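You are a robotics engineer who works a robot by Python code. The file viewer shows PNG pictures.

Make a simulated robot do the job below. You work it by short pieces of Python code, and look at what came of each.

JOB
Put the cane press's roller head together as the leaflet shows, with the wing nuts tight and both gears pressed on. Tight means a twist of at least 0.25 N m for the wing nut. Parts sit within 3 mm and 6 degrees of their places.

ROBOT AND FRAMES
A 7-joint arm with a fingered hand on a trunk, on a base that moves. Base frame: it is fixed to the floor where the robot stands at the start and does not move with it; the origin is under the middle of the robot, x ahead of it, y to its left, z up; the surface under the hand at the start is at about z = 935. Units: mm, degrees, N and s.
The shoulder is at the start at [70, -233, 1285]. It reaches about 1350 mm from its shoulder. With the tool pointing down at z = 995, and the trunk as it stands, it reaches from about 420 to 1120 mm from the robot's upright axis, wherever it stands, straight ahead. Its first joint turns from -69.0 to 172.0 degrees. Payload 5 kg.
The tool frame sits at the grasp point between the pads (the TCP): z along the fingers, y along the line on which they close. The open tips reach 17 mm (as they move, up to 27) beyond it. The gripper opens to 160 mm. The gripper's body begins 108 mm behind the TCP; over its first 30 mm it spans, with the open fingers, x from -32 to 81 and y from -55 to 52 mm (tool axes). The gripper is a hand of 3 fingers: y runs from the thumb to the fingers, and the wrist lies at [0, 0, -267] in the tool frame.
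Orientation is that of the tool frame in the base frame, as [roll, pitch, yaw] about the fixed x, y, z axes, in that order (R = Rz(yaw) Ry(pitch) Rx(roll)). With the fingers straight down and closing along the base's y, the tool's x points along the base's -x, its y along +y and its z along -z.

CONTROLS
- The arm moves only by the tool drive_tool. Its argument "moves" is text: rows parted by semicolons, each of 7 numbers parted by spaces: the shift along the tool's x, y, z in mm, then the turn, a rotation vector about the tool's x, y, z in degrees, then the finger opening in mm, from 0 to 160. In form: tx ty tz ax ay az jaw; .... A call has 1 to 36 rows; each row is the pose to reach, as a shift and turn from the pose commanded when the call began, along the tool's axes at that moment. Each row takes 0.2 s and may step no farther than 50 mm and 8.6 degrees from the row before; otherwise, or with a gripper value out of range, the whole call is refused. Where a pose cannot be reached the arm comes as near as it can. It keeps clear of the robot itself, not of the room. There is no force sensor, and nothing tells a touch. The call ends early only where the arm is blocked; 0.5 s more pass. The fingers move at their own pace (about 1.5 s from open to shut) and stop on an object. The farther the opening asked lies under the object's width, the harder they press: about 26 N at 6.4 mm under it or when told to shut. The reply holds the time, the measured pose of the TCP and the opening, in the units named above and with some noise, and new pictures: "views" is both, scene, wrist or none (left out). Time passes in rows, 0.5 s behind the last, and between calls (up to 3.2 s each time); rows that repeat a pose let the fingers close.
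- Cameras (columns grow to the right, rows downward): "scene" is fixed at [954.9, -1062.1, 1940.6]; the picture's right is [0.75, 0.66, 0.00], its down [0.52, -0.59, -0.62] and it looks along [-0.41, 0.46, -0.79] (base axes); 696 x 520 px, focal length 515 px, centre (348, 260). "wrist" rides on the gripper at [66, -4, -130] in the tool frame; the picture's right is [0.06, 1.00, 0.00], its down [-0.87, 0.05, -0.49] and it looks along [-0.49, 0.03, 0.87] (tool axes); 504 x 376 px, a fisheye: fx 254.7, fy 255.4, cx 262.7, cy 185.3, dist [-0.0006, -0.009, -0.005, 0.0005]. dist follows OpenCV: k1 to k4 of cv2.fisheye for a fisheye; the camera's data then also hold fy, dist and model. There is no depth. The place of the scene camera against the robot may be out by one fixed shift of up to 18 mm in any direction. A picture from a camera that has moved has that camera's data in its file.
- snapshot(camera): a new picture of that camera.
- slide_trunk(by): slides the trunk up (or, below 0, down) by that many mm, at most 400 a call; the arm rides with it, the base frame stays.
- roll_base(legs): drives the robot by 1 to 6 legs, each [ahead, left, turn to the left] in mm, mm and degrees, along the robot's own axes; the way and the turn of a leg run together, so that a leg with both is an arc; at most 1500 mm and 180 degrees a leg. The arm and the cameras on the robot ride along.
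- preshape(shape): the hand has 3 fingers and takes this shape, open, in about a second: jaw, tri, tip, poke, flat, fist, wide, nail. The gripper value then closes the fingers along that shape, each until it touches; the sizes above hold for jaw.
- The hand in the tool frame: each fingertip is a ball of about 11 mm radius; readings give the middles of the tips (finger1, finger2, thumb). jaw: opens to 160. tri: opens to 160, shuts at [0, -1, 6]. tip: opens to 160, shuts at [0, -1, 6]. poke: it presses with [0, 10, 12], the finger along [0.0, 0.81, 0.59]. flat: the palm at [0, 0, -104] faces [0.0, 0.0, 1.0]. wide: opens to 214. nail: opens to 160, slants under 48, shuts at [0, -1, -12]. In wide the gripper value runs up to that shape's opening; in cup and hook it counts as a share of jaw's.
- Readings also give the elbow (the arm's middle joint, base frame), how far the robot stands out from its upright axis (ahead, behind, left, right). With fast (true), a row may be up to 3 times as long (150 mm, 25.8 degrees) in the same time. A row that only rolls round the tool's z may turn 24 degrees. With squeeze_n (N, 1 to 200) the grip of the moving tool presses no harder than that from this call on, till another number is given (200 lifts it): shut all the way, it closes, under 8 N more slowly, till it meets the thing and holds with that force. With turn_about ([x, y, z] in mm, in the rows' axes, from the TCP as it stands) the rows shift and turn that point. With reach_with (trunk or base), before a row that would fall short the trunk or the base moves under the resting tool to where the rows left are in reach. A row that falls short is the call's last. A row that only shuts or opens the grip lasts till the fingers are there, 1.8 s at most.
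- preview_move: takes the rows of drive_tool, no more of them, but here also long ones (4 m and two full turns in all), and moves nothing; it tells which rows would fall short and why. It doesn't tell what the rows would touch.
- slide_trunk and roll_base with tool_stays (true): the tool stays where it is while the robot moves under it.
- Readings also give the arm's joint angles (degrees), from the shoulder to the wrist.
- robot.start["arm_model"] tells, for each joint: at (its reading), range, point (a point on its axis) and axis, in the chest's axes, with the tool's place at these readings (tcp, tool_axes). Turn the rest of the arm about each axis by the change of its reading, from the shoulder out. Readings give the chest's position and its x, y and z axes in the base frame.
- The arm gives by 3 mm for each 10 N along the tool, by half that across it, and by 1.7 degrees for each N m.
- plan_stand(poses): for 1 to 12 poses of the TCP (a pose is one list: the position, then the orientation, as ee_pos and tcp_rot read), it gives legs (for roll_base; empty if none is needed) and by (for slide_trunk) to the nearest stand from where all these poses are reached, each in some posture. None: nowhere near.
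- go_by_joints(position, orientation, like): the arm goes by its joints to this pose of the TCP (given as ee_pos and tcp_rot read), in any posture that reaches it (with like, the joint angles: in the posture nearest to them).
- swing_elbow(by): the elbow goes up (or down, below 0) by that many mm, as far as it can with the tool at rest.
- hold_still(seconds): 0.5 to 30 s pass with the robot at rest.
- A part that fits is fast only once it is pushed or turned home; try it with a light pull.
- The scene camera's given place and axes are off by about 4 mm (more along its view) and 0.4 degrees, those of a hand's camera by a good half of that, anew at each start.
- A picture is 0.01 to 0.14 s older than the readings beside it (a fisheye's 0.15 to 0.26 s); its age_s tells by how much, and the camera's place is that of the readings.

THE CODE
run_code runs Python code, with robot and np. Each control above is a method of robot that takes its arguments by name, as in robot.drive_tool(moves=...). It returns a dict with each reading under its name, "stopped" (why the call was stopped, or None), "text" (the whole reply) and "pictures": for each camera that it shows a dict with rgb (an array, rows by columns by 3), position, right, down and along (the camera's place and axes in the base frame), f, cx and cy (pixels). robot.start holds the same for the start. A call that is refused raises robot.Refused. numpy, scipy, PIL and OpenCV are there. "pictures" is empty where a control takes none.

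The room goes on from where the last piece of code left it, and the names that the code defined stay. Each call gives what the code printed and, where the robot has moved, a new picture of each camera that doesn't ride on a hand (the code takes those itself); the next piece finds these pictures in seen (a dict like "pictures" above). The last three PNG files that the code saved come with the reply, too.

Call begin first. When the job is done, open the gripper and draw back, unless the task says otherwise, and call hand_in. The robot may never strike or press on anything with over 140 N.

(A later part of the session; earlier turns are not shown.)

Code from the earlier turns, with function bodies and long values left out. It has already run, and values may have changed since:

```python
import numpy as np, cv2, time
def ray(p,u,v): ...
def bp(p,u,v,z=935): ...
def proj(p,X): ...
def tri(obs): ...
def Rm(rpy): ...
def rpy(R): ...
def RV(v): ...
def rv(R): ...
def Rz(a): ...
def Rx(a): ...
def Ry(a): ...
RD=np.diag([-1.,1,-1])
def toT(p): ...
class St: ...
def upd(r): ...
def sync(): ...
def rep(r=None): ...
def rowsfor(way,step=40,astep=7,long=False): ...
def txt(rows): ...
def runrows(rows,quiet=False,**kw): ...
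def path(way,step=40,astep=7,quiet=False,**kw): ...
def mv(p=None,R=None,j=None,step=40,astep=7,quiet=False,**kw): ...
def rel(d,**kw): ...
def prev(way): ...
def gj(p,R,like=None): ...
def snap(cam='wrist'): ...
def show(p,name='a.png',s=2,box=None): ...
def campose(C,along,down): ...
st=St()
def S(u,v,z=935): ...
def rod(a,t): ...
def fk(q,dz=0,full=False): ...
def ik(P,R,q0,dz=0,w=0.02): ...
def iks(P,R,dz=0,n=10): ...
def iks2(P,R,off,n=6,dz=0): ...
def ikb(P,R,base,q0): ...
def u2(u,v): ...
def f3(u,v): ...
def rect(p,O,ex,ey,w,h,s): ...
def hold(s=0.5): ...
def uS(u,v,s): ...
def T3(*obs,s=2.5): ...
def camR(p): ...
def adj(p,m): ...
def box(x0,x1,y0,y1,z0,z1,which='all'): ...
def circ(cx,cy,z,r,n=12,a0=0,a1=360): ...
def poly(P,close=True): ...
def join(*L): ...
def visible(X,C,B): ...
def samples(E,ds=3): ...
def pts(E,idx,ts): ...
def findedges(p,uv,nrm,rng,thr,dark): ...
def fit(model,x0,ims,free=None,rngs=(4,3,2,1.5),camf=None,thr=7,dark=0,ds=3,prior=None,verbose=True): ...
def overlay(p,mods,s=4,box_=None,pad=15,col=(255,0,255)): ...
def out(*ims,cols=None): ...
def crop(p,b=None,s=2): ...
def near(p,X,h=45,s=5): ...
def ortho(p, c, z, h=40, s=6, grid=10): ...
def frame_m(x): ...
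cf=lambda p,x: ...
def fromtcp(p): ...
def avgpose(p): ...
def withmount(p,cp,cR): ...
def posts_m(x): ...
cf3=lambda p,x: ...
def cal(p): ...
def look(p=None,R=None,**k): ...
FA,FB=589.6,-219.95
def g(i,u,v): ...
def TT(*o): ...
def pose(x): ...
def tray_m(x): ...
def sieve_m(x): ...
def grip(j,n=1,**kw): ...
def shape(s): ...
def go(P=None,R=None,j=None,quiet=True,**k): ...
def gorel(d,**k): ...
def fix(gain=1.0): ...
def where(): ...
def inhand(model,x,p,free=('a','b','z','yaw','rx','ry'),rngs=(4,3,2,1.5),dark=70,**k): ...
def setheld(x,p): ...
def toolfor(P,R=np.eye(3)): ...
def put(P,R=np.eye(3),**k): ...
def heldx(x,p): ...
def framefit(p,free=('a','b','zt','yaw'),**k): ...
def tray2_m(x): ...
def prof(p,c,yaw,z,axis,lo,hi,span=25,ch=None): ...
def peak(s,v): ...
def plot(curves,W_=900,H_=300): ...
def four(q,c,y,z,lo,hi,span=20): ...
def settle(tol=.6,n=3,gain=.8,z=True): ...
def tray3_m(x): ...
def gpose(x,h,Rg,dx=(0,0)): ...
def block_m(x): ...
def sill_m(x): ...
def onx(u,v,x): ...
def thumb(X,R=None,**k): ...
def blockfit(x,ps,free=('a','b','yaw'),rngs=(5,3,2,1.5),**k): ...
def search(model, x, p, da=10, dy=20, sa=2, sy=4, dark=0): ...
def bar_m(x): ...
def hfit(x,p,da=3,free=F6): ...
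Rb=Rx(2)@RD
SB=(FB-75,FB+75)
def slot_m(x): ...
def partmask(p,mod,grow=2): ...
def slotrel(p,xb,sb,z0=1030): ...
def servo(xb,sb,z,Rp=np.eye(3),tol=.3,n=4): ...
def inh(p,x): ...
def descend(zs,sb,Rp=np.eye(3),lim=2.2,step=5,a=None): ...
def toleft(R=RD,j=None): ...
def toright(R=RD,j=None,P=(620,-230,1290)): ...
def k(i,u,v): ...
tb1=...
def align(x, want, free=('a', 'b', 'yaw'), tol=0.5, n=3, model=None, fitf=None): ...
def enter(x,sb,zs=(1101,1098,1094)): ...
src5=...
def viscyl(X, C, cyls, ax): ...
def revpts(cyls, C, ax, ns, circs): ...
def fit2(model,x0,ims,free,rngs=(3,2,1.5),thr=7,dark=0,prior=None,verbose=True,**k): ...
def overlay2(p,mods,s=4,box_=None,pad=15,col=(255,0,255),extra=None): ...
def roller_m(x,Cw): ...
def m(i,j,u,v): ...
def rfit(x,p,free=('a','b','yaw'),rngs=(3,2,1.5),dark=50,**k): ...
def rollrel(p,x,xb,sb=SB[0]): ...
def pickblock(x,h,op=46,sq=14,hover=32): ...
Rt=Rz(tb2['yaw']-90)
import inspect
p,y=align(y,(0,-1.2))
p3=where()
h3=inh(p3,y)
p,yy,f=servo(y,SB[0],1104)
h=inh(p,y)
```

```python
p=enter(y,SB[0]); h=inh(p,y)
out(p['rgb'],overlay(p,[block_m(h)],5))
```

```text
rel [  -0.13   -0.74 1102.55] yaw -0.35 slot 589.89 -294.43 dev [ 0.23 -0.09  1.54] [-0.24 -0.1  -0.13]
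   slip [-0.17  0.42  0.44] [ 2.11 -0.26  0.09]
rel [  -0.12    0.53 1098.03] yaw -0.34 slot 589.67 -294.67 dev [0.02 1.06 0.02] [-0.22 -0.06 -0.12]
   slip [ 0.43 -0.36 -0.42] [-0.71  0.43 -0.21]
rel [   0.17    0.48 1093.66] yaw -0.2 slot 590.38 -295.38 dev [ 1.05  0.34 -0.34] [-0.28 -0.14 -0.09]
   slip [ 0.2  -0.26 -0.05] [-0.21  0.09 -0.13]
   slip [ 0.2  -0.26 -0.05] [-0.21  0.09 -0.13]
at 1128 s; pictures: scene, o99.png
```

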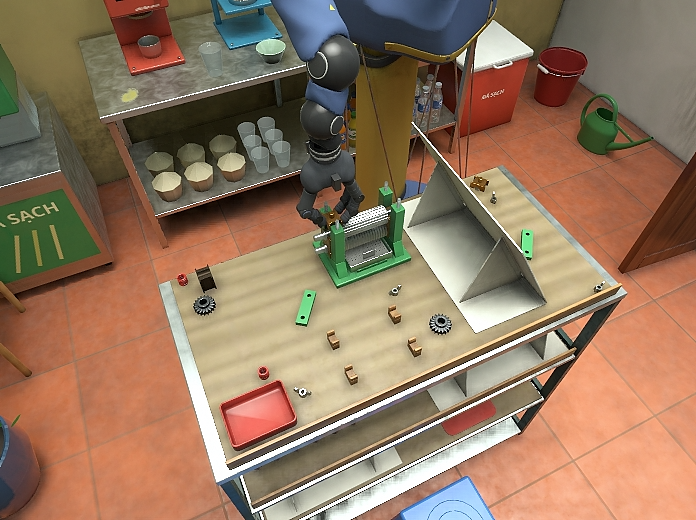

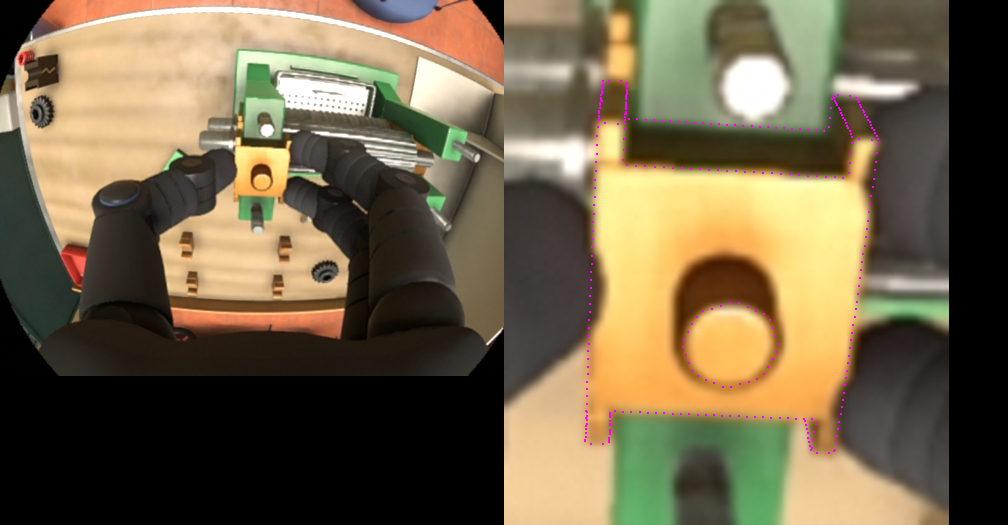

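```python
p=descend((1088,1083,1079,1076,1074,1072.5),SB[0],lim=1.8,step=4); h=inh(p,y); print(h['z'])
out(p['rgb'],overlay(p,[block_m(h)],5))
```

```text
at [ 589.21 -293.44 1107.82] dev [ 0.47  1.11 -0.1 ] rdev [-0.27 -0.12 -0.13] open 27.7 q [34, 129, -70, 109, -54, 24, 24]
at [ 589.15 -294.14 1102.65] dev [ 0.41  0.41 -0.28] rdev [-0.22 -0.07 -0.13] open 27.7 q [35, 129, -70, 109, -54, 23, 24]
at [ 589.4  -294.78 1098.37] dev [ 0.66 -0.22 -0.56] rdev [-0.26 -0.11 -0.16] open 27.7 q [35, 128, -70, 109, -53, 23, 24]
at [ 588.99 -294.14 1097.18] dev [0.25 0.41 1.26] rdev [-0.04 -0.19 -0.16] open 27.9 q [35, 128, -70, 109, -53, 23, 24]
at [ 589.41 -294.09 1096.12] dev [0.67 0.46 2.2 ] rdev [-0.12 -0.27 -0.17] open 28.0 q [35, 128, -71, 109, -53, 23, 24]
BLOCKED
   slip [ 1.8   0.64 -2.59] [2.81 1.54 1.19]
1078.864931794414
at 1134 s; pictures: scene, o100.png
```

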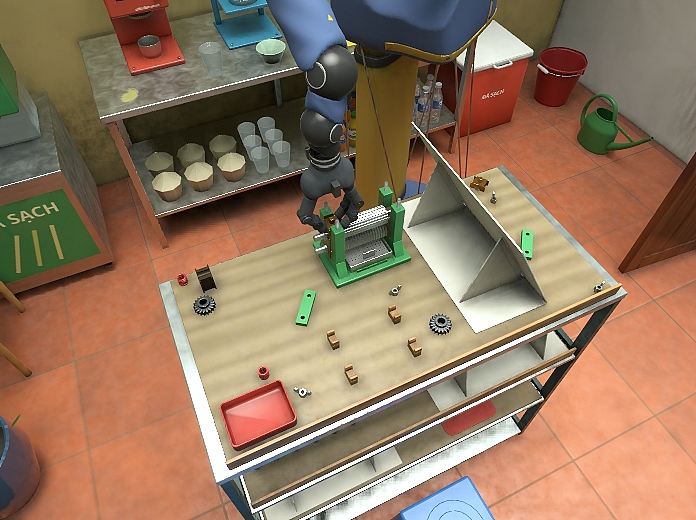

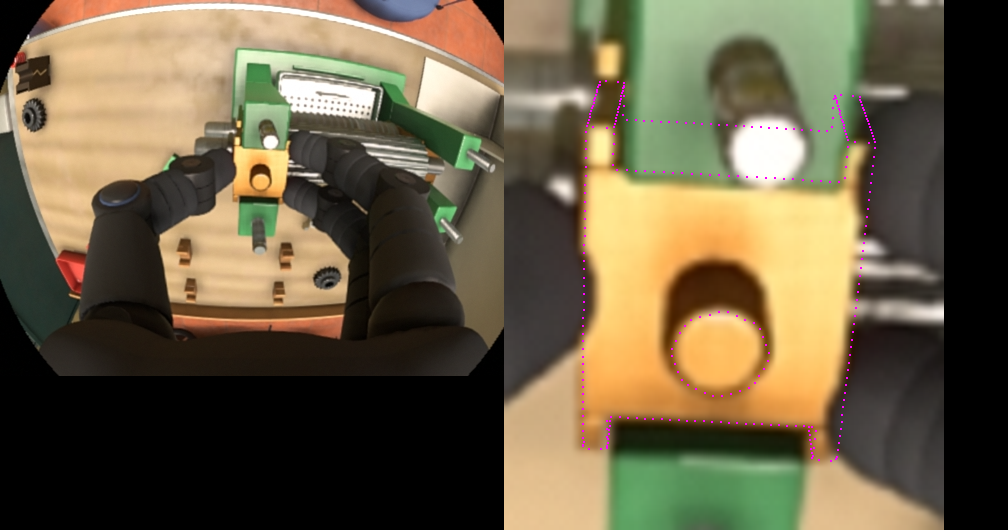

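```python
put((FA,SB[0],1076.5),step=3); grip(36); hold(.5); p1=look()
gorel((0,0,30),step=10); grip(60,squeeze_n=200); p=where()
t=dict(y,a=FA,b=SB[0],z=1059,yaw=0,rx=0,ry=0)
out(p1['rgb'],p['rgb'],overlay(p,[block_m(t)],7))
```

```text
open 33.7 tips [[14.8, 25.8, 5.6], [-15.0, 24.8, 5.5], [-0.2, -30.2, 5.0]]
open 58.7 tips [[15.1, 39.8, 6.3], [-15.3, 40.6, 6.9], [0.9, -42.0, 5.5]]
at [ 588.61 -295.3  1126.02] dev [-0.13 -0.75 -0.4 ] rdev [-0.29 -0.13 -0.11] open 58.9 q [34, 130, -68, 109, -55, 25, 24]
at 1139 s; pictures: scene, o101.png
```

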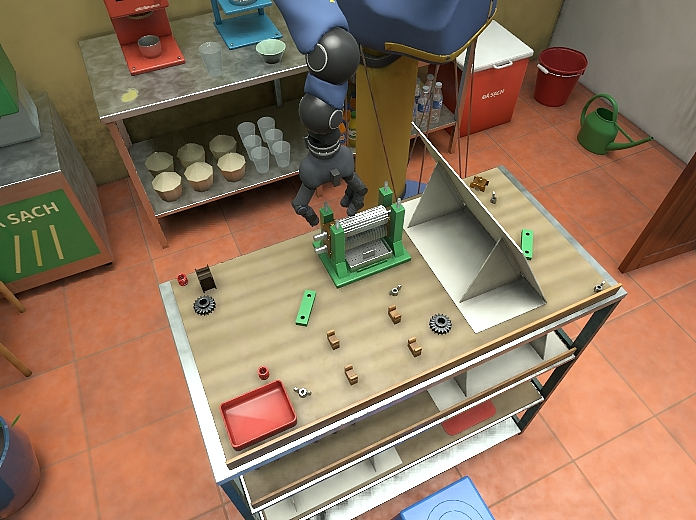

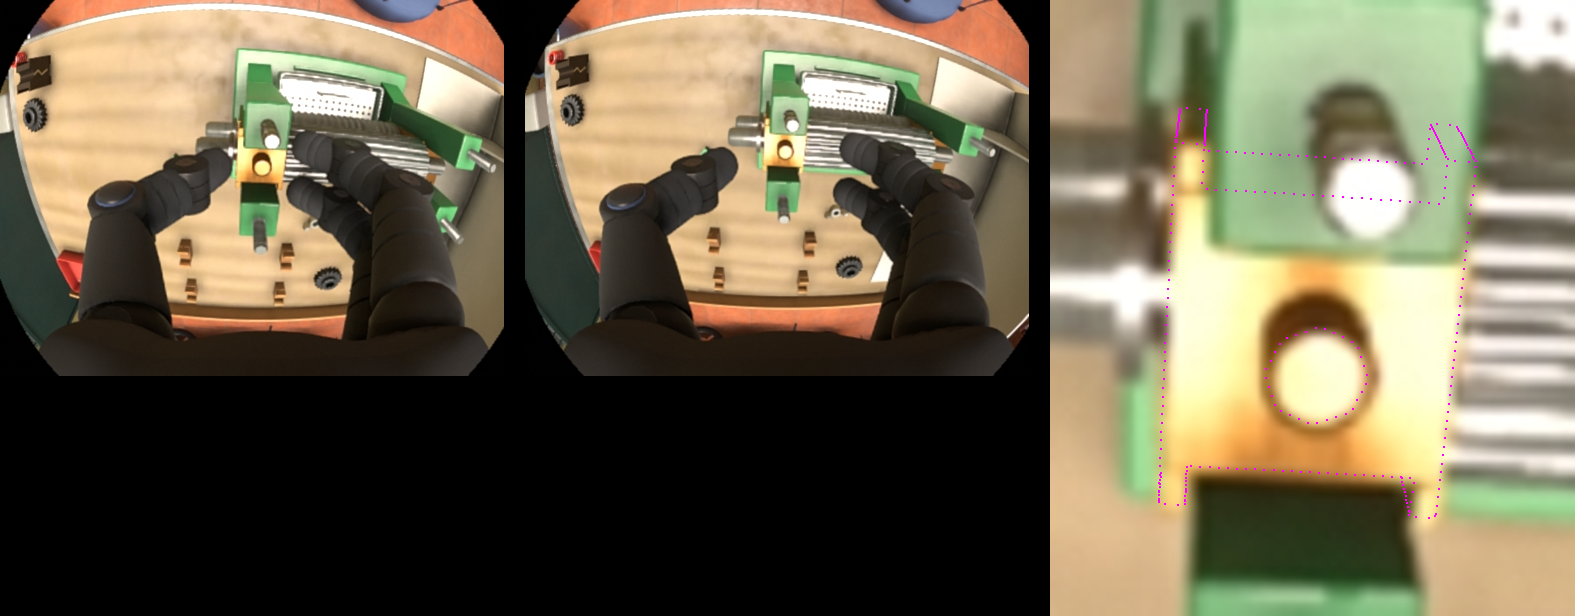

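```python
gorel((0,0,40),step=20); toleft(Rz(100)@RD,46); print(st.r['joint angles'])
go((560,200,1200),Rz(170)@Rb); print(st.r['joint angles'])
P,R=gpose(dict(tb1,yaw=tb1['yaw']+180),13.3,Rb)
print(prev([(P+[0,0,100],R),(P,R)]))
```

```text
[-9.6, 134.4, 6.3, 120.3, -59.6, 33.1, -22.3]
[-8.1, 133.2, 3.4, 140.3, -53.7, 20.9, -77.2]
Traceback (most recent call last):
  File "code115", line 4, in <module>
    print(prev([(P+[0,0,100],R),(P,R)]))
          ~~~~^^^^^^^^^^^^^^^^^^^^^^^^^
ValueError: not enough values to unpack (expected 3, got 2)
at 1151 s; pictures: scene
```

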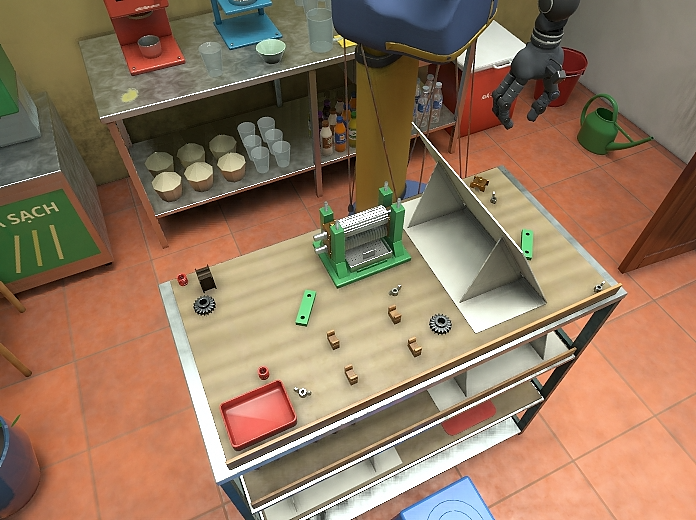

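```python
print(prev([(P+[0,0,100],R,46),(P,R,46)]))
go(P+[0,0,110],R); go(P+[0,0,40],step=25); p=settle(1,3); print(st.r['joint angles'])
tb1.update(yaw=tb1['yaw']+180,z=943.5)
y=blockfit(search(block_m,tb1,p,5,4,1,2),p,rngs=(2,1.5),dark=50)
out(p['rgb'],overlay(p,[block_m(y)],5))
```

```text
would fall short: row 1 (row 1: joint 2, 4 at its end (1 is at the shoulder); short by 50.0 mm and 15.0 degrees; another posture of the arm reaches the last pose; with reach_with the robot looks for a place from which the rows are in reach)
fingertips at the last pose, as now bent (base frame): [[565.0, -70.0, 957.0], [536.0, -76.0, 957.0], [537.0, -7.0, 955.0]]
{'stopped': None, 'text': 'would fall short: row 1 (row 1: joint 2, 4 at its end (1 is at the shoulder); short by 50.0 mm and 15.0 degrees; another posture of the arm reaches the last pose; with reach_with the robot looks for a place from which the rows are in reach)\nfingertips at the last pose, as now bent (base frame): [[565.0, -70.0, 957.0], [536.0, -76.0, 957.0], [537.0, -7.0, 955.0]]', 'would fall short': 'row 1 (row 1: joint 2, 4 at its end (1 is at the shoulder); short by 50.0 mm and 15.0 degrees; another posture of the arm reaches the last pose; with reach_with the robot looks for a place from which the rows are in reach)', 'fingertips at the last pose, as now bent (base frame)': [[565.0, -70.0, 957.0], [536.0, -76.0, 957.0], [537.0, -7.0, 955.0]], 'pictures': {}}
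t 1153.2 p [ 533.8   187.14 1115.  ] err [19.02 12.58 45.46] rerr [ -0.09   0.21 -16.16] open 44.8 q [-18, 147, -12, 144, -29, 8, -105] stop None
time_s: 1153.2
ee_pos: [564.0, -43.2, 1115.0]
tcp_rot: [178.1, 0.2, -4.9]
opening: 44.8
shape: jaw
fingertips: [[14.4, 32.9, 5.9], [-14.8, 32.6, 6.0], [-0.3, -35.7, 4.9]]
joint angles: [-17.6, 146.9, -11.7, 144.3, -29.1, 7.5, -105.1]
elbow: [400.7, -174.7, 1848.7]
out of reach, approached as far as the arm can: row 5 (row 5: joint 2, 4 at its end (1 is at the shoulder); short by 11.0 mm and 3.0 degrees)
joints allow a turn about the tool's z of: [270.0, -60.0]
trunk travel left (down, up): [-804.0, 136.0]
robot x, y, heading: [80.8, 333.0, 7.5]
stands out: [518.0, 280.0, 280.0, 649.0]
chest position: [87.2, 331.2, 1413.2]
chest axes: [[0.9906, 0.1365, -0.0026], [-0.1365, 0.9906, 0.0042], [0.0032, -0.0038, 1.0]]
Traceback (most recent call last):
  File "code116", line 2, in <module>
    go(P+[0,0,110],R); go(P+[0,0,40],step=25); p=settle(1,3); print(st.r['joint angles'])
    ~~^^^^^^^^^^^^^^^
  File "code24", line 7, in go
    return mv(st.gp-st.off,st.offR.T@st.gR,j,quiet=quiet,**k)
RuntimeError: stopped
at 1153 s; pictures: scene
```

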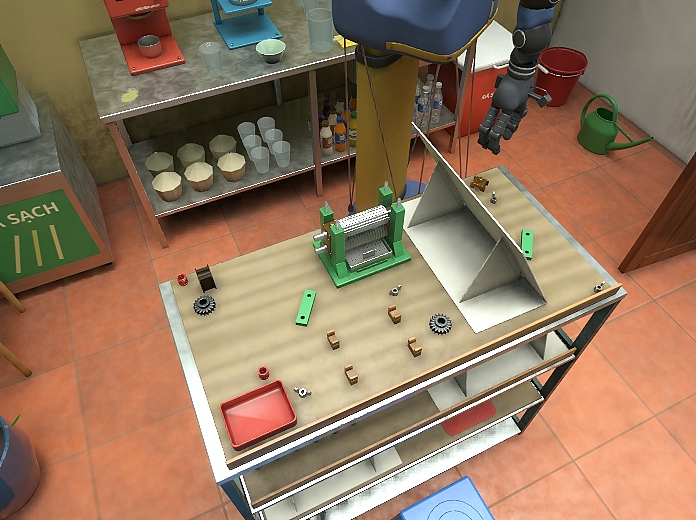

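```python
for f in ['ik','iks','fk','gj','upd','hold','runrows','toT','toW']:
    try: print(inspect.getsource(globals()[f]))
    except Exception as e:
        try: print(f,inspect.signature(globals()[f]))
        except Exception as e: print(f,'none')
print([(j['range']) for j in robot.start['arm_model']['joints']] if 'joints' in robot.start['arm_model'] else robot.start['arm_model'])
print(st.cp,rpy(st.cR),st.gp,rpy(st.gR))
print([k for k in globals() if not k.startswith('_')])
```

```text
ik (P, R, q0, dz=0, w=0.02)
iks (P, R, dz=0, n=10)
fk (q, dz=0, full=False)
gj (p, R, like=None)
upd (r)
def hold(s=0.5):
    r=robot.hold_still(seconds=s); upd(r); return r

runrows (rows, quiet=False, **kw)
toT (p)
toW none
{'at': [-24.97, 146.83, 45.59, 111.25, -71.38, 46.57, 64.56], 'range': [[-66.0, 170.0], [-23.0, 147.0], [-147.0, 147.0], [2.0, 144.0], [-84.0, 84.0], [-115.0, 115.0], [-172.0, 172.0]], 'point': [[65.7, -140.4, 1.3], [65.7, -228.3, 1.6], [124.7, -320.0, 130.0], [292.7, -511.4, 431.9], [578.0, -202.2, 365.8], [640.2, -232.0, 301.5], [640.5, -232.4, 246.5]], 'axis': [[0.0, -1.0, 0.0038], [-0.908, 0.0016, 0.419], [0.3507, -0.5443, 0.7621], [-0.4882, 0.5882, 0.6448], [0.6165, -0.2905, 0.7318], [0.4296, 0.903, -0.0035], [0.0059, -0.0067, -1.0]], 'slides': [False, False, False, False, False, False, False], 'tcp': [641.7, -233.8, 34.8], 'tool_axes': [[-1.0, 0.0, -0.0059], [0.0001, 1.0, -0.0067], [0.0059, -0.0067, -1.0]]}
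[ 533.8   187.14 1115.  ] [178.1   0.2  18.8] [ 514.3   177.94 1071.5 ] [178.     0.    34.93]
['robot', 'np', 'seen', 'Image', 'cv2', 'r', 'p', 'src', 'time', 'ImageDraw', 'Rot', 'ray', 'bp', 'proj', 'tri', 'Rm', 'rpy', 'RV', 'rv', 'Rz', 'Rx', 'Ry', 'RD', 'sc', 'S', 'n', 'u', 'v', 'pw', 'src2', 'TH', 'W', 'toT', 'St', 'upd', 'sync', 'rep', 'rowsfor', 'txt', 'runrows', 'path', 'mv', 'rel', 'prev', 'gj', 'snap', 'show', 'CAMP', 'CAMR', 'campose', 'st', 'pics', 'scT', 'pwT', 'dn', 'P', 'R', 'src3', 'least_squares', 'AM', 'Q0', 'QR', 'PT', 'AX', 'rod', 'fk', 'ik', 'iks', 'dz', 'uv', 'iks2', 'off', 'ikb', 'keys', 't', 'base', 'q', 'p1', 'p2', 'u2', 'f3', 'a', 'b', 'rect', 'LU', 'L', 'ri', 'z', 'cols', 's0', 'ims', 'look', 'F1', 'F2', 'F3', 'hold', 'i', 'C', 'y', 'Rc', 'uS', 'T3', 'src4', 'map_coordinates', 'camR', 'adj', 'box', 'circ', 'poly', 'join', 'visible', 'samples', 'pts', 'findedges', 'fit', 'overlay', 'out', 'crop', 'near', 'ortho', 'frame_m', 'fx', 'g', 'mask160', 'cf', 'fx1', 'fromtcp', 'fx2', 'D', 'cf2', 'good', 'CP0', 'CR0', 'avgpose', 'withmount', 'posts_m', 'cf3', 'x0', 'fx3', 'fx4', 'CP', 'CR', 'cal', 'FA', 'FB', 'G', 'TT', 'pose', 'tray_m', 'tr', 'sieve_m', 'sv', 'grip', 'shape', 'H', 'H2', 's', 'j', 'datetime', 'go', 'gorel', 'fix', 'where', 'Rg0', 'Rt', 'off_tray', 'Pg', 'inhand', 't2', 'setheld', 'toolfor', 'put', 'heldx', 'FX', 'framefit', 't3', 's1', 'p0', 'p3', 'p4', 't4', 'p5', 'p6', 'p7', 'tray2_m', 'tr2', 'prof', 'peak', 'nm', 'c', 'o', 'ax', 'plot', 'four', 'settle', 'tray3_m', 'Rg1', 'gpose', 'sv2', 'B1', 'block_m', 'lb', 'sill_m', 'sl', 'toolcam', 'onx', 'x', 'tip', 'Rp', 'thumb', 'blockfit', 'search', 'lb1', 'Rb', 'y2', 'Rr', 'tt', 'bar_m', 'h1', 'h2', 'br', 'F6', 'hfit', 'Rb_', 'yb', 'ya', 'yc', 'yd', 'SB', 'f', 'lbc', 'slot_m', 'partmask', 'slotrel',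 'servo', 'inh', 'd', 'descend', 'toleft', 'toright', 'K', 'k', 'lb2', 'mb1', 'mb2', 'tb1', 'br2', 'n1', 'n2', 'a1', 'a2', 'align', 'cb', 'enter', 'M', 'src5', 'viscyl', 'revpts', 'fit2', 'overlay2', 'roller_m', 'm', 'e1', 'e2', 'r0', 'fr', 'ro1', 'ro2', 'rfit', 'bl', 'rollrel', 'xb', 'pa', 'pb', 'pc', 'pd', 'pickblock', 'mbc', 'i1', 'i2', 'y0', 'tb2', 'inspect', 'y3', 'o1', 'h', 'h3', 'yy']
at 1153 s; pictures: none, as the robot has not moved
```

```python
for dz in (0,120):
    for nm,PP in (('grasp',P),('hover',P+[0,0,110])):
        print(dz,nm); r=iks(PP,R,dz=dz,n=10)
        try:
            for s in r[:6]: print('   ',s if not isinstance(s,np.ndarray) else np.round(s))
        except Exception as e: print(r)
```

```text
0 grasp
   [-40, 119, 6, 141, -50, -13, -124] margin 3 elbow [ 554. -129. 1603.]
   [113, -9, 133, 141, 45, -13, -122] margin 3 elbow [ 539.  501. 1610.]
   [94, 81, -111, 141, -80, -14, -124] margin 3 elbow [ 512. -228. 1409.]
    [ -40.  119.    6.  141.  -50.  -13. -124.]
    [ 113.   -9.  133.  141.   45.  -13. -122.]
    [  94.   81. -111.  141.  -80.  -14. -124.]
0 hover
120 grasp
   [-61, 123, 9, 134, -37, -22, -128] margin 5 elbow [ 616.  -65. 1653.]
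   [98, -10, 136, 134, 48, -23, -115] margin 10 elbow [ 562.  526. 1581.]
   [69, 78, -101, 133, -70, -26, -132] margin 11 elbow [ 523. -212. 1472.]
    [ -61.  123.    9.  134.  -37.  -22. -128.]
    [  98.  -10.  136.  134.   48.  -23. -115.]
    [  69.   78. -101.  133.  -70.  -26. -132.]
120 hover
   [-42, 119, 6, 141, -49, -14, -124] margin 3 elbow [ 560. -125. 1716.]
   [112, -9, 133, 141, 46, -14, -122] margin 3 elbow [ 543.  503. 1717.]
   [92, 81, -111, 141, -80, -15, -125] margin 3 elbow [ 513. -226. 1525.]
    [ -42.  119.    6.  141.  -49.  -14. -124.]
    [ 112.   -9.  133.  141.   46.  -14. -122.]
    [  92.   81. -111.  141.  -80.  -15. -125.]
at 1153 s; pictures: none, as the robot has not moved
```

```python
go((600,200,1130),Rz(198.8)@Rb)
r=robot.slide_trunk(by=125); upd(r); sync(); print(r['text'][:600]); print(st.cp,st.r['joint angles'])
r=prev([(np.array([600,200,1100.]),R,46),(P+[0,0,60],R,46),(P,R,46)])
```

```text
time_s: 1156.1
ee_pos: [628.8, -61.3, 1252.8]
tcp_rot: [178.1, 0.1, -4.9]
opening: 44.9
shape: jaw
fingertips: [[14.4, 32.9, 5.9], [-14.8, 32.6, 6.0], [-0.3, -35.7, 4.9]]
joint angles: [-17.6, 138.2, -3.6, 136.5, -41.4, 13.3, -108.4]
elbow: [394.6, -235.6, 1925.9]
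trunk travel left (down, up): [-929.0, 11.0]
robot x, y, heading: [80.8, 333.0, 7.5]
stands out: [580.0, 280.0, 280.0, 718.0]
chest position: [86.5, 329.3, 1537.6]
chest axes: [[0.9907, 0.1363, -0.003], [-0.1363, 0.9907, 0.0051], [0.0036, -0.0046, 1.0]]
[ 600.41  196.61 1252.8 ] [-17.6, 138.2, -3.6, 136.5, -41.4, 13.3, -108.4]
every row is in reach
fingertips at the last pose, as now bent (base frame): [[563.0, -73.0, 958.0], [534.0, -79.0, 958.0], [535.0, -10.0, 956.0]]
at 1156 s; pictures: scene
```

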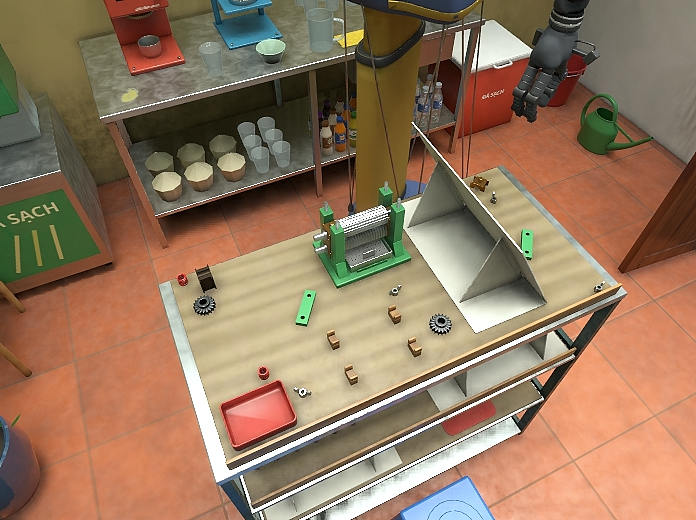

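```python
go((600,200,1100),R); go(P+[0,0,60]); go(P+[0,0,35],step=25); p=settle(1,3); print(st.r['joint angles'])
tb1.update(yaw=34.93+180,z=943.5)
y=blockfit(search(block_m,tb1,p,6,4,1,2),p,rngs=(2,1.5),dark=50)
out(p['rgb'],overlay(p,[block_m(y)],5))
```

```text
settled 2 at [515.12 177.57 997.93] dev [ 0.82 -0.37  1.43] rdev [-0.17  0.05  0.12] off [ 0.01 -0.79 -0.72] open 44.9
[-55.4, 128.4, 3.9, 136.9, -34.1, -21.2, -125.3]
{'a': 514.68, 'b': 178.17, 'yaw': 214.78} n 203 med 0.2
at 1162 s; pictures: scene, o102.png
```

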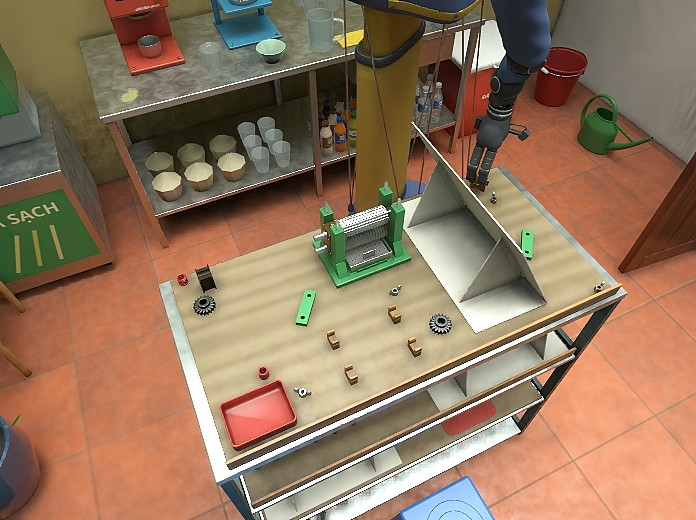

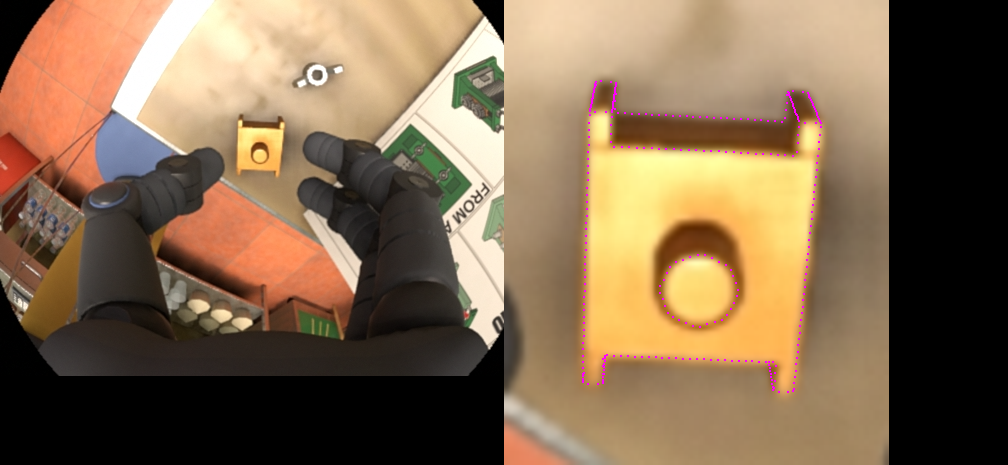

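```python
tb1.update(y)
P,R=gpose(y,13.3,Rb); go(P+[0,0,8],R,step=10); settle(.7,2); p,y=align(y,(0,-1.2))
for dz in (2,0,-1.5,-3):
    go(P+[0,0,dz],step=4); p=where()
    yy=blockfit(y,p,('a','b','yaw','z'),rngs=(2,1.5),dark=50,verbose=False); tt,tR=p['T']; v=tR.T@(pose(yy)[1]-tt); print('   in tool',v)
    if v[2]<19.8 or tt[2]-st.gp[2]>2.8: break
out(p['rgb'],overlay(p,[block_m(yy)],5))
```

```text
settled 0 at [515.44 178.28 971.2 ] dev [0.41 0.6  0.58] rdev [ 0.33 -0.03 -0.17] off [ 0.01 -0.79 -0.72] open 44.9
part in tool [-0.88 -2.32 27.61] dz 0.55
part in tool [-0.34 -1.   28.35] dz 1.24
at [514.34 177.54 965.27] dev [-0.68 -0.13  0.65] rdev [ 0.33 -0.1  -0.26] open 44.9 q [-61, 128, 6, 135, -32, -23, -126]
   in tool [-0.26 -0.7  23.4 ]
at [514.03 177.74 964.76] dev [-0.99  0.06  2.14] rdev [ 0.31 -0.14 -0.25] open 44.9 q [-61, 128, 6, 134, -32, -23, -126]
   in tool [-0.08 -1.04 21.06]
at [513.94 178.97 963.02] dev [-1.08  1.29  1.89] rdev [ 0.44  0.1  -0.19] open 46.6 q [-61, 128, 6, 134, -32, -23, -127]
   in tool [-0.18 -0.53 20.46]
at [513.68 178.33 963.59] dev [-1.34  0.65  3.97] rdev [ 0.63  0.21 -0.05] open 45.6 q [-61, 128, 6, 134, -32, -23, -127]
   in tool [-0.21 -0.46 20.37]
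at 1169 s; pictures: scene, o103.png
```

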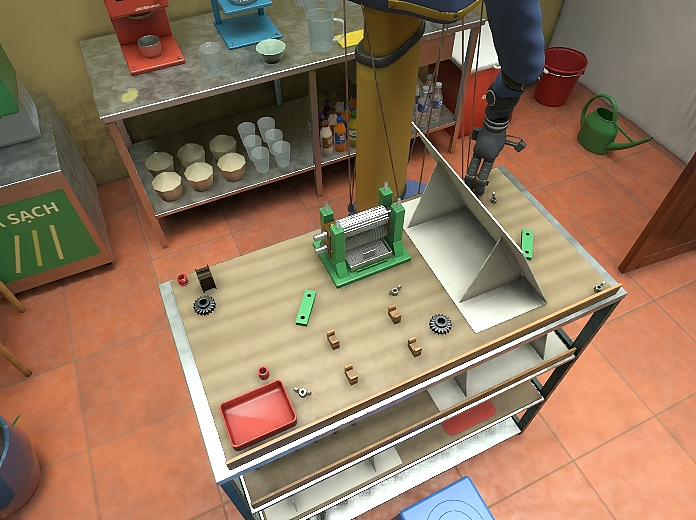

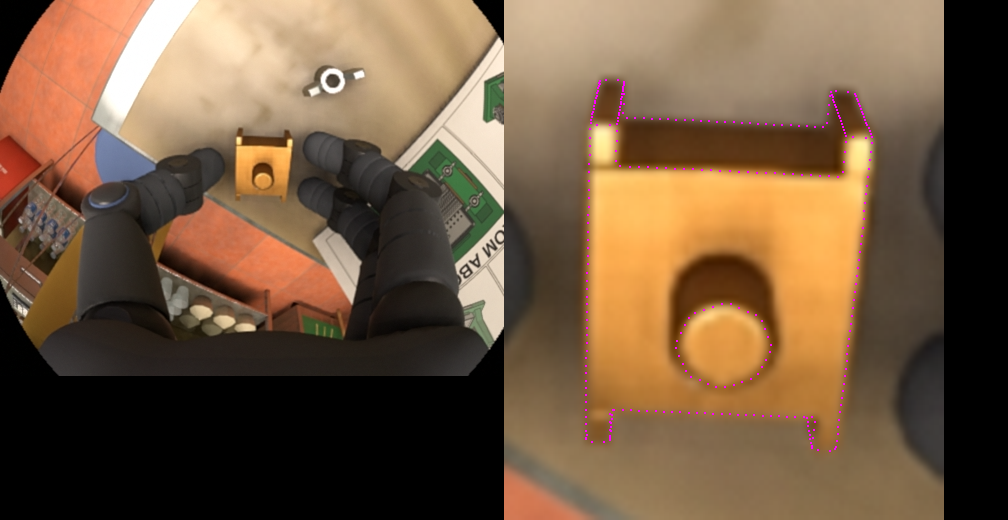

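```python
go(P+[0,0,-1.5],step=4); grip(0,squeeze_n=14); p1=where(); gorel((0,0,6),step=3); p2=where(); h=hfit(y,p2); setheld(h,p2)
hold(6); p3=where(); h3=inh(p3,y); hold(6); p3=where(); h3=inh(p3,y)
out(p3['rgb'],overlay(p3,[block_m(h3)],5))
```

```text
open 26.8 tips [[15.8, 22.9, 6.3], [-15.2, 23.6, 5.7], [-0.2, -25.3, 5.0]]
at [514.48 178.71 963.69] dev [-0.54  1.03  2.57] rdev [ 0.32 -0.19 -0.19] open 26.8 q [-61, 128, 6, 134, -32, -23, -126]
at [514.37 178.42 968.85] dev [-0.65  0.74  1.73] rdev [ 0.25 -0.1  -0.2 ] open 26.7 q [-60, 128, 6, 135, -32, -23, -126]
{'a': 513.94, 'b': 178.62, 'z': 948.05, 'yaw': 214.87, 'rx': -0.89, 'ry': -0.53} n 193 med 0.19
held at [-0.32 -1.08 20.78] [177.27   0.75 179.68]
at [514.42 178.45 968.82] dev [-0.6   0.77  1.7 ] rdev [ 0.29 -0.14 -0.2 ] open 26.3 q [-60, 128, 6, 135, -32, -23, -126]
   slip [-0.08 -0.12  0.51] [-0.28 -0.78  0.13]
at [514.37 178.43 968.82] dev [-0.65  0.75  1.7 ] rdev [ 0.29 -0.14 -0.2 ] open 26.3 q [-60, 128, 6, 135, -32, -23, -126]
   slip [-0.05 -0.1   0.45] [-0.32 -0.78  0.15]
at 1186 s; pictures: scene, o104.png
```

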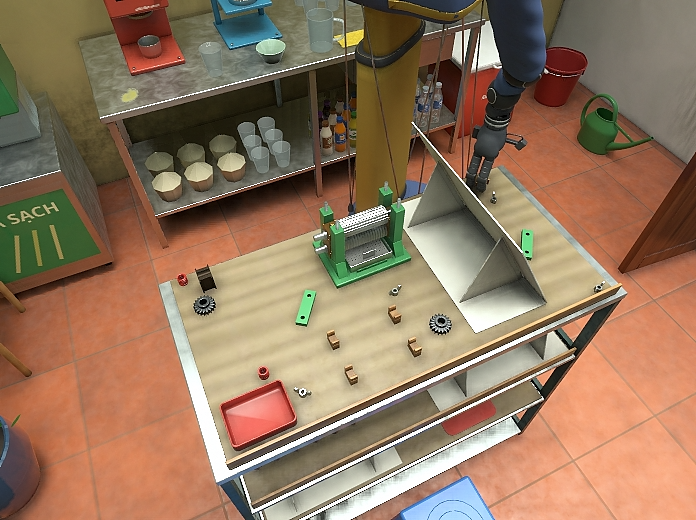

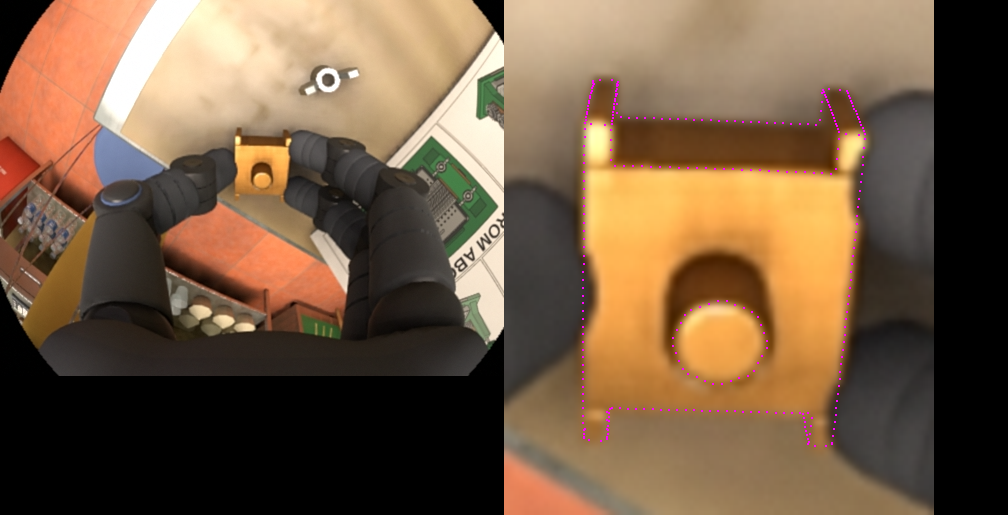

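```python
setheld(h3,p3)
put((518,213,949),Rz(200),step=10); p=where()
for z in (945,942.5):
    put((518,213,z),Rz(200),step=3); p=where()
grip(46); gorel((0,0,30),step=10); p=where()
y=blockfit(search(block_m,dict(y,a=518,b=213,yaw=200,z=943.3),p,4,4,1,2),p,rngs=(2,1.5),dark=50)
r=prev([(np.array([560,213,1080.]),Rz(200)@RD,46)])
out(p['rgb'],overlay(p,[block_m(y)],5))
```

```text
held at [-0.37 -1.18 21.23] [177.97   0.28 179.55]
at [518.08 212.88 972.23] dev [-0.3   0.19  1.97] rdev [-0.04 -0.02  0.08] open 26.3 q [-63, 132, 10, 134, -34, -22, -106]
at [518.22 212.92 968.28] dev [-0.16  0.23  2.02] rdev [-0.    0.01  0.11] open 26.3 q [-63, 132, 10, 134, -34, -22, -106]
at [517.57 213.84 965.8 ] dev [-0.82  1.15  2.04] rdev [-0.06  0.01  0.  ] open 26.3 q [-64, 132, 11, 134, -34, -22, -106]
open 45.9 tips [[14.7, 32.4, 5.5], [-14.3, 32.6, 6.2], [0.3, -35.4, 4.4]]
at [516.95 212.78 994.94] dev [-1.43  0.09  1.18] rdev [-0.03  0.01  0.1 ] open 46.2 q [-59, 132, 10, 136, -36, -20, -105]
{'a': 517.46, 'b': 213.44, 'yaw': 199.91} n 204 med 0.19
every row is in reach
fingertips at the last pose, as now bent (base frame): [[611.0, -64.0, 1075.0], [581.0, -62.0, 1075.0], [600.0, 5.0, 1076.0]]
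at 1193 s; pictures: scene, o105.png
```

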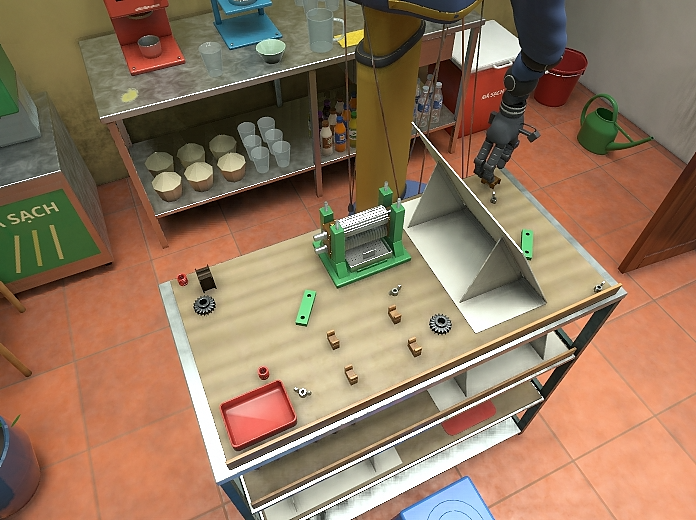

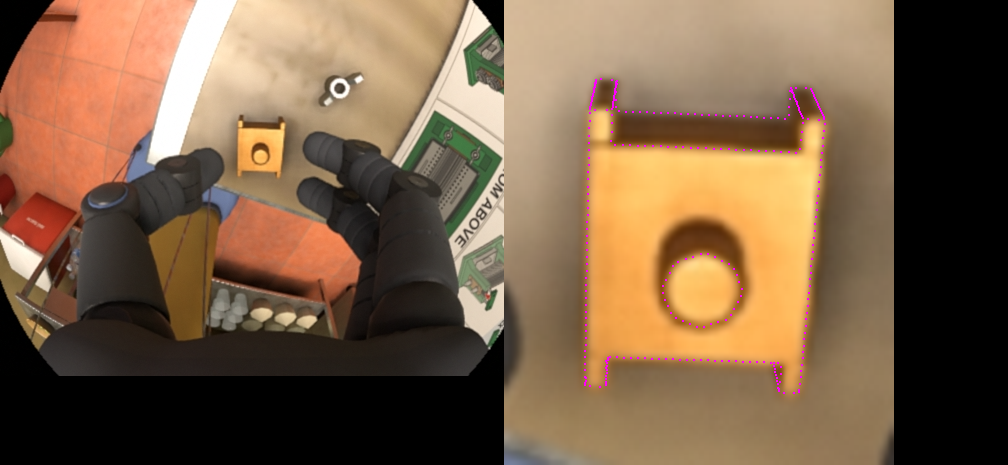

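```python
tt,tR=p['T']
print('nut tip in tool',tR.T@(bp(p,(323,102),958)-tt),'nut',bp(p,(339,88),952))
tb1.update(y); Rt=Rz(y['yaw'])@RD
go((540,213,1050),Rt); shape('nail'); grip(44,squeeze_n=200)
P=np.array([y['a'],y['b'],941.8])-Rt@[0,-1.3,0]
go(P+[0,0,45],Rt); p=settle(.8,2); p,y=align(y,(0,-1.3))
out(p['rgb'],overlay(p,[block_m(y)],5))
```

```text
Traceback (most recent call last):
  File "code124", line 2, in <module>
    print('nut tip in tool',tR.T@(bp(p,(323,102),958)-tt),'nut',bp(p,(339,88),952))
                                  ~~^^^^^^^^^^^^^^^^^
TypeError: unsupported operand type(s) for -: 'tuple' and 'float'
at 1193 s; pictures: none, as the robot has not moved
```

```python
print('nut tip in tool',tR.T@(bp(p,323,102,958)-tt),'nut',bp(p,339,88,952))
print(src5)
```

```text
nut tip in tool [37.21 38.98 38.54] nut [579.63 179.45 952.  ]

at 1193 s; pictures: none, as the robot has not moved
```

```python
tb1.update(y); Rt=Rz(y['yaw'])@RD
go((540,213,1050),Rt); shape('nail'); grip(44,squeeze_n=200)
P=np.array([y['a'],y['b'],941.8])-Rt@[0,-1.3,0]
go(P+[0,0,60],Rt); go(P+[0,0,24],step=15); p=settle(.8,2); p,y=align(y,(0,-1.3)); print(st.r['joint angles'])
out(p['rgb'],overlay(p,[block_m(y)],5))
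```

```text
nail 151.7 [[14.4, 87.2, 7.5], [-14.7, 89.3, 6.3], [-0.3, -89.8, 5.3]]
open 42.7 tips [[15.1, 31.4, -11.6], [-14.8, 32.2, -12.4], [0.4, -33.3, -13.3]]
settled 1 at [517.88 212.52 965.27] dev [-0.02  0.3  -0.53] rdev [ 0.31 -0.14  0.1 ] off [ 1.01 -1.43  0.85] open 43.0
part in tool [-0.51 -1.06 21.98] dz -0.52
[-62.7, 129.4, 10.0, 133.6, -32.5, -20.9, -109.6]
at 1201 s; pictures: scene, o106.png
```

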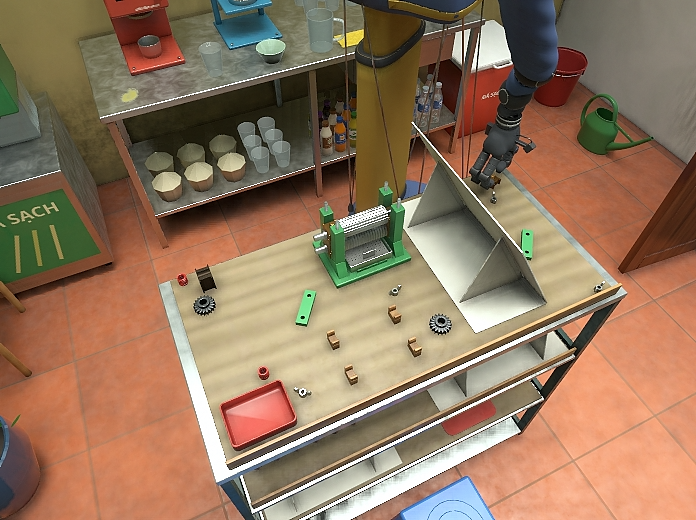

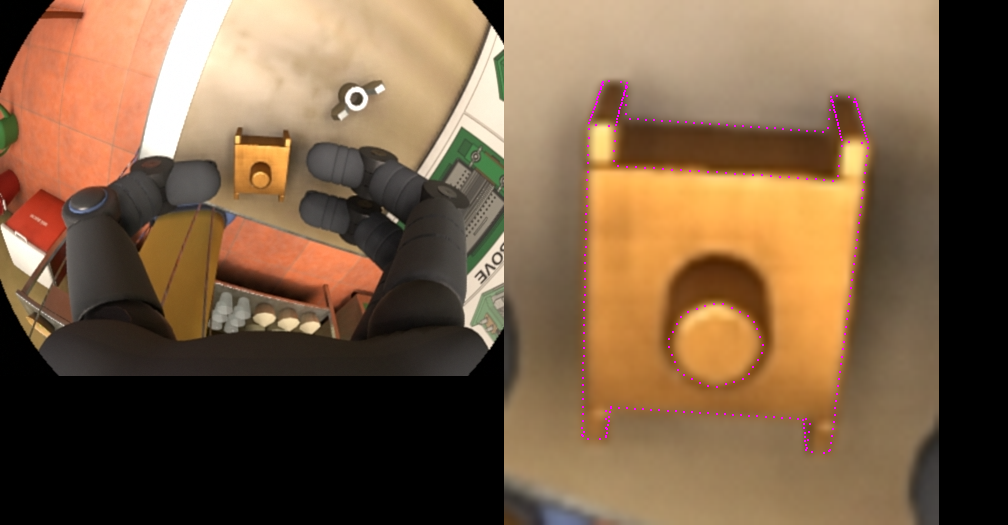

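```python
go(P+[0,0,10],step=6); pa=where()
for dz in (4,1.5):
    go(P+[0,0,dz],step=4); p=where()
grip(0,squeeze_n=12); hold(.5); p1=where(); gorel((0,0,6),step=3); p2=where(); h=hfit(dict(y,z=949),p2); setheld(h,p2)
hold(5); p3=where(); h3=inh(p3,y)
out(p1['rgb'],p3['rgb'],overlay(p3,[block_m(h3)],5))
```

```text
at [517.12 214.37 950.5 ] dev [-0.78  2.16 -1.3 ] rdev [ 0.31 -0.1   0.12] open 43.0 q [-65, 130, 11, 133, -32, -22, -110]
at [518.22 213.79 945.34] dev [ 0.31  1.58 -0.46] rdev [ 0.18 -0.17  0.04] open 43.0 q [-66, 130, 11, 132, -31, -22, -110]
at [517.65 214.49 943.43] dev [-0.25  2.28  0.13] rdev [ 0.27 -0.15  0.1 ] open 43.0 q [-66, 130, 11, 132, -31, -22, -110]
open 27.0 tips [[15.0, 22.8, -12.1], [-14.7, 24.2, -12.0], [-0.7, -25.7, -13.9]]
at [517.79 213.22 943.4 ] dev [-0.12  1.01  0.1 ] rdev [ 0.18 -0.15  0.14] open 26.7 q [-66, 130, 11, 132, -31, -22, -110]
at [517.72 212.56 949.29] dev [-0.19  0.35 -0.01] rdev [ 0.28 -0.13  0.13] open 26.6 q [-65, 130, 11, 132, -31, -22, -110]
{'a': 517.05, 'b': 213.56, 'z': 949.37, 'yaw': 199.76, 'rx': -0.82, 'ry': -0.5} n 186 med 0.22
held at [-0.29 -1.17 -0.08] [ 179.4     0.72 -179.72]
at [517.77 212.58 949.29] dev [-0.14  0.36 -0.01] rdev [ 0.28 -0.13  0.13] open 26.5 q [-65, 130, 11, 132, -31, -22, -110]
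   slip [-0.03 -0.03  0.06] [-1.58 -0.24  0.41]
at 1214 s; pictures: scene, o107.png
```

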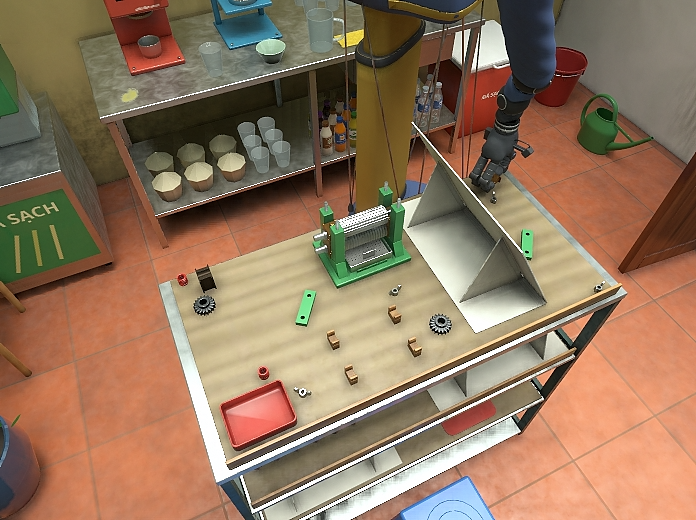

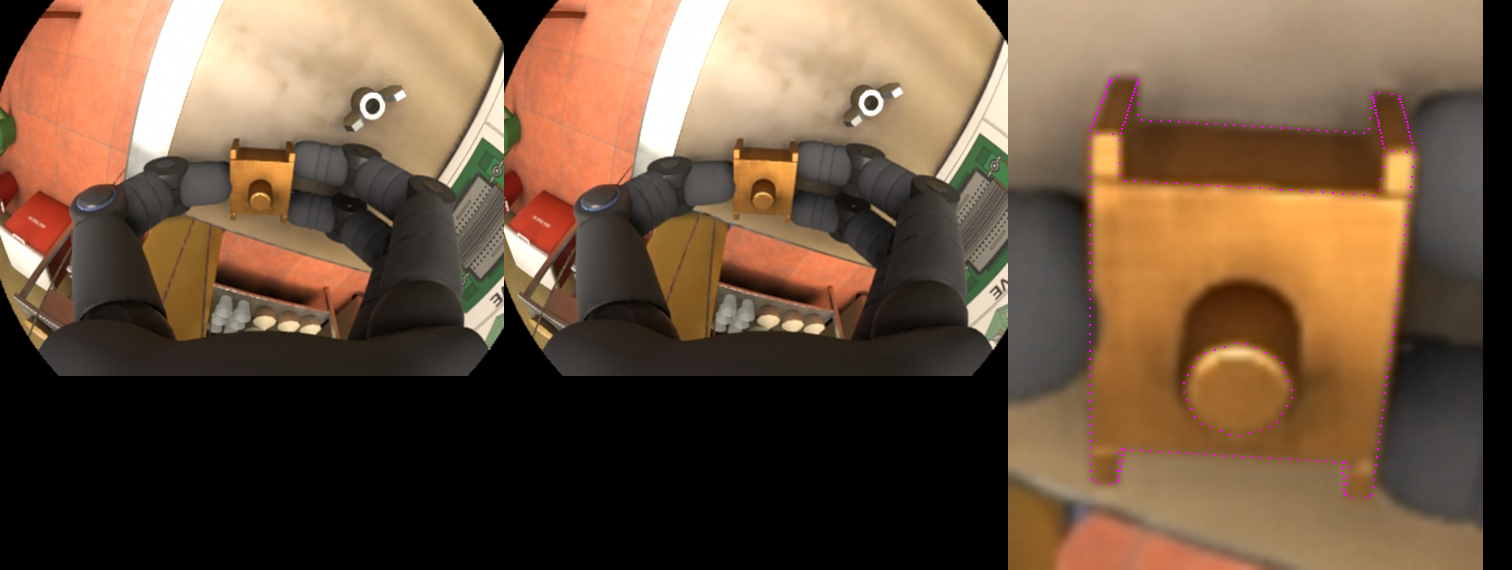

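```python
hold(4); p3=where(); h3=inh(p3,y); setheld(h3,p3)
R180=Rz(180)
way=[(530,213,1000),(620,213,1100),(700,200,1290),(650,-200,1290),(FA,-185,1240),(FA,-172,1150),(FA,SB[1],1140),(FA,SB[1],1077)]
r=prev([(*toolfor(w,R180),0) for w in way])
```

```text
at [517.77 212.58 949.29] dev [-0.14  0.36 -0.01] rdev [ 0.28 -0.13  0.13] open 26.7 q [-65, 130, 11, 132, -31, -22, -110]
   slip [ 0.25 -0.04 -0.18] [-2.04 -1.58  0.73]
held at [-0.04 -1.21 -0.25] [-178.14   -0.07  179.55]
every row is in reach
fingertips at the last pose, as now bent (base frame): [[486.0, -397.0, 1091.0], [458.0, -386.0, 1089.0], [492.0, -346.0, 1092.0]]
at 1218 s; pictures: scene
```

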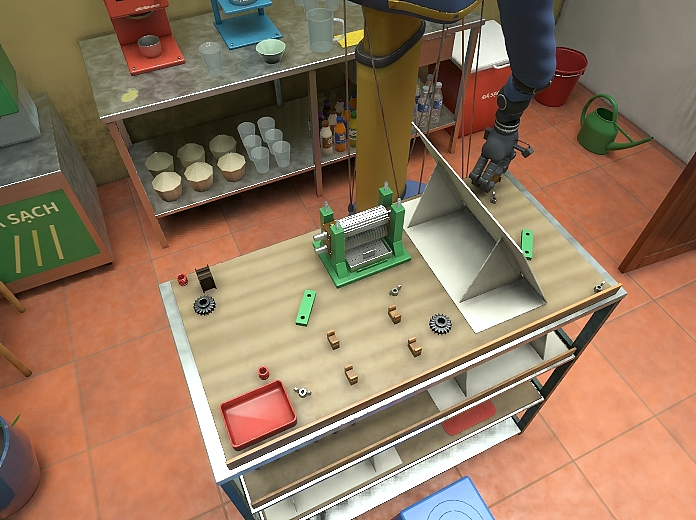

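```python
gorel((0,0,30),step=10)
for w in way[:6]: put(w,R180,step=30)
p=where(); h=inh(p,y)
put(way[6],R180,step=15); p=settle(.8,3); h=hfit(heldx(y,p),p)
out(p['rgb'],overlay(p,[block_m(h)],5))
```

```text
at [ 589.95 -173.58 1150.08] dev [ 0.32 -0.38  0.37] rdev [0.09 0.01 0.17] open 26.1 q [20, 125, -64, 121, -39, 12, -138]
   slip [ 0.1  -0.19  0.58] [ 0.58  0.17 -0.44]
settled 1 at [ 589.5  -146.04 1140.33] dev [-0.13  0.11  0.62] rdev [0.1  0.   0.18] off [-0.   -1.87  1.78] open 26.2
{'a': 589.52, 'b': -144.7, 'z': 1140.1, 'yaw': -180.46, 'rx': -0.53, 'ry': -0.53} n 188 med 0.23
at 1234 s; pictures: scene, o108.png
```

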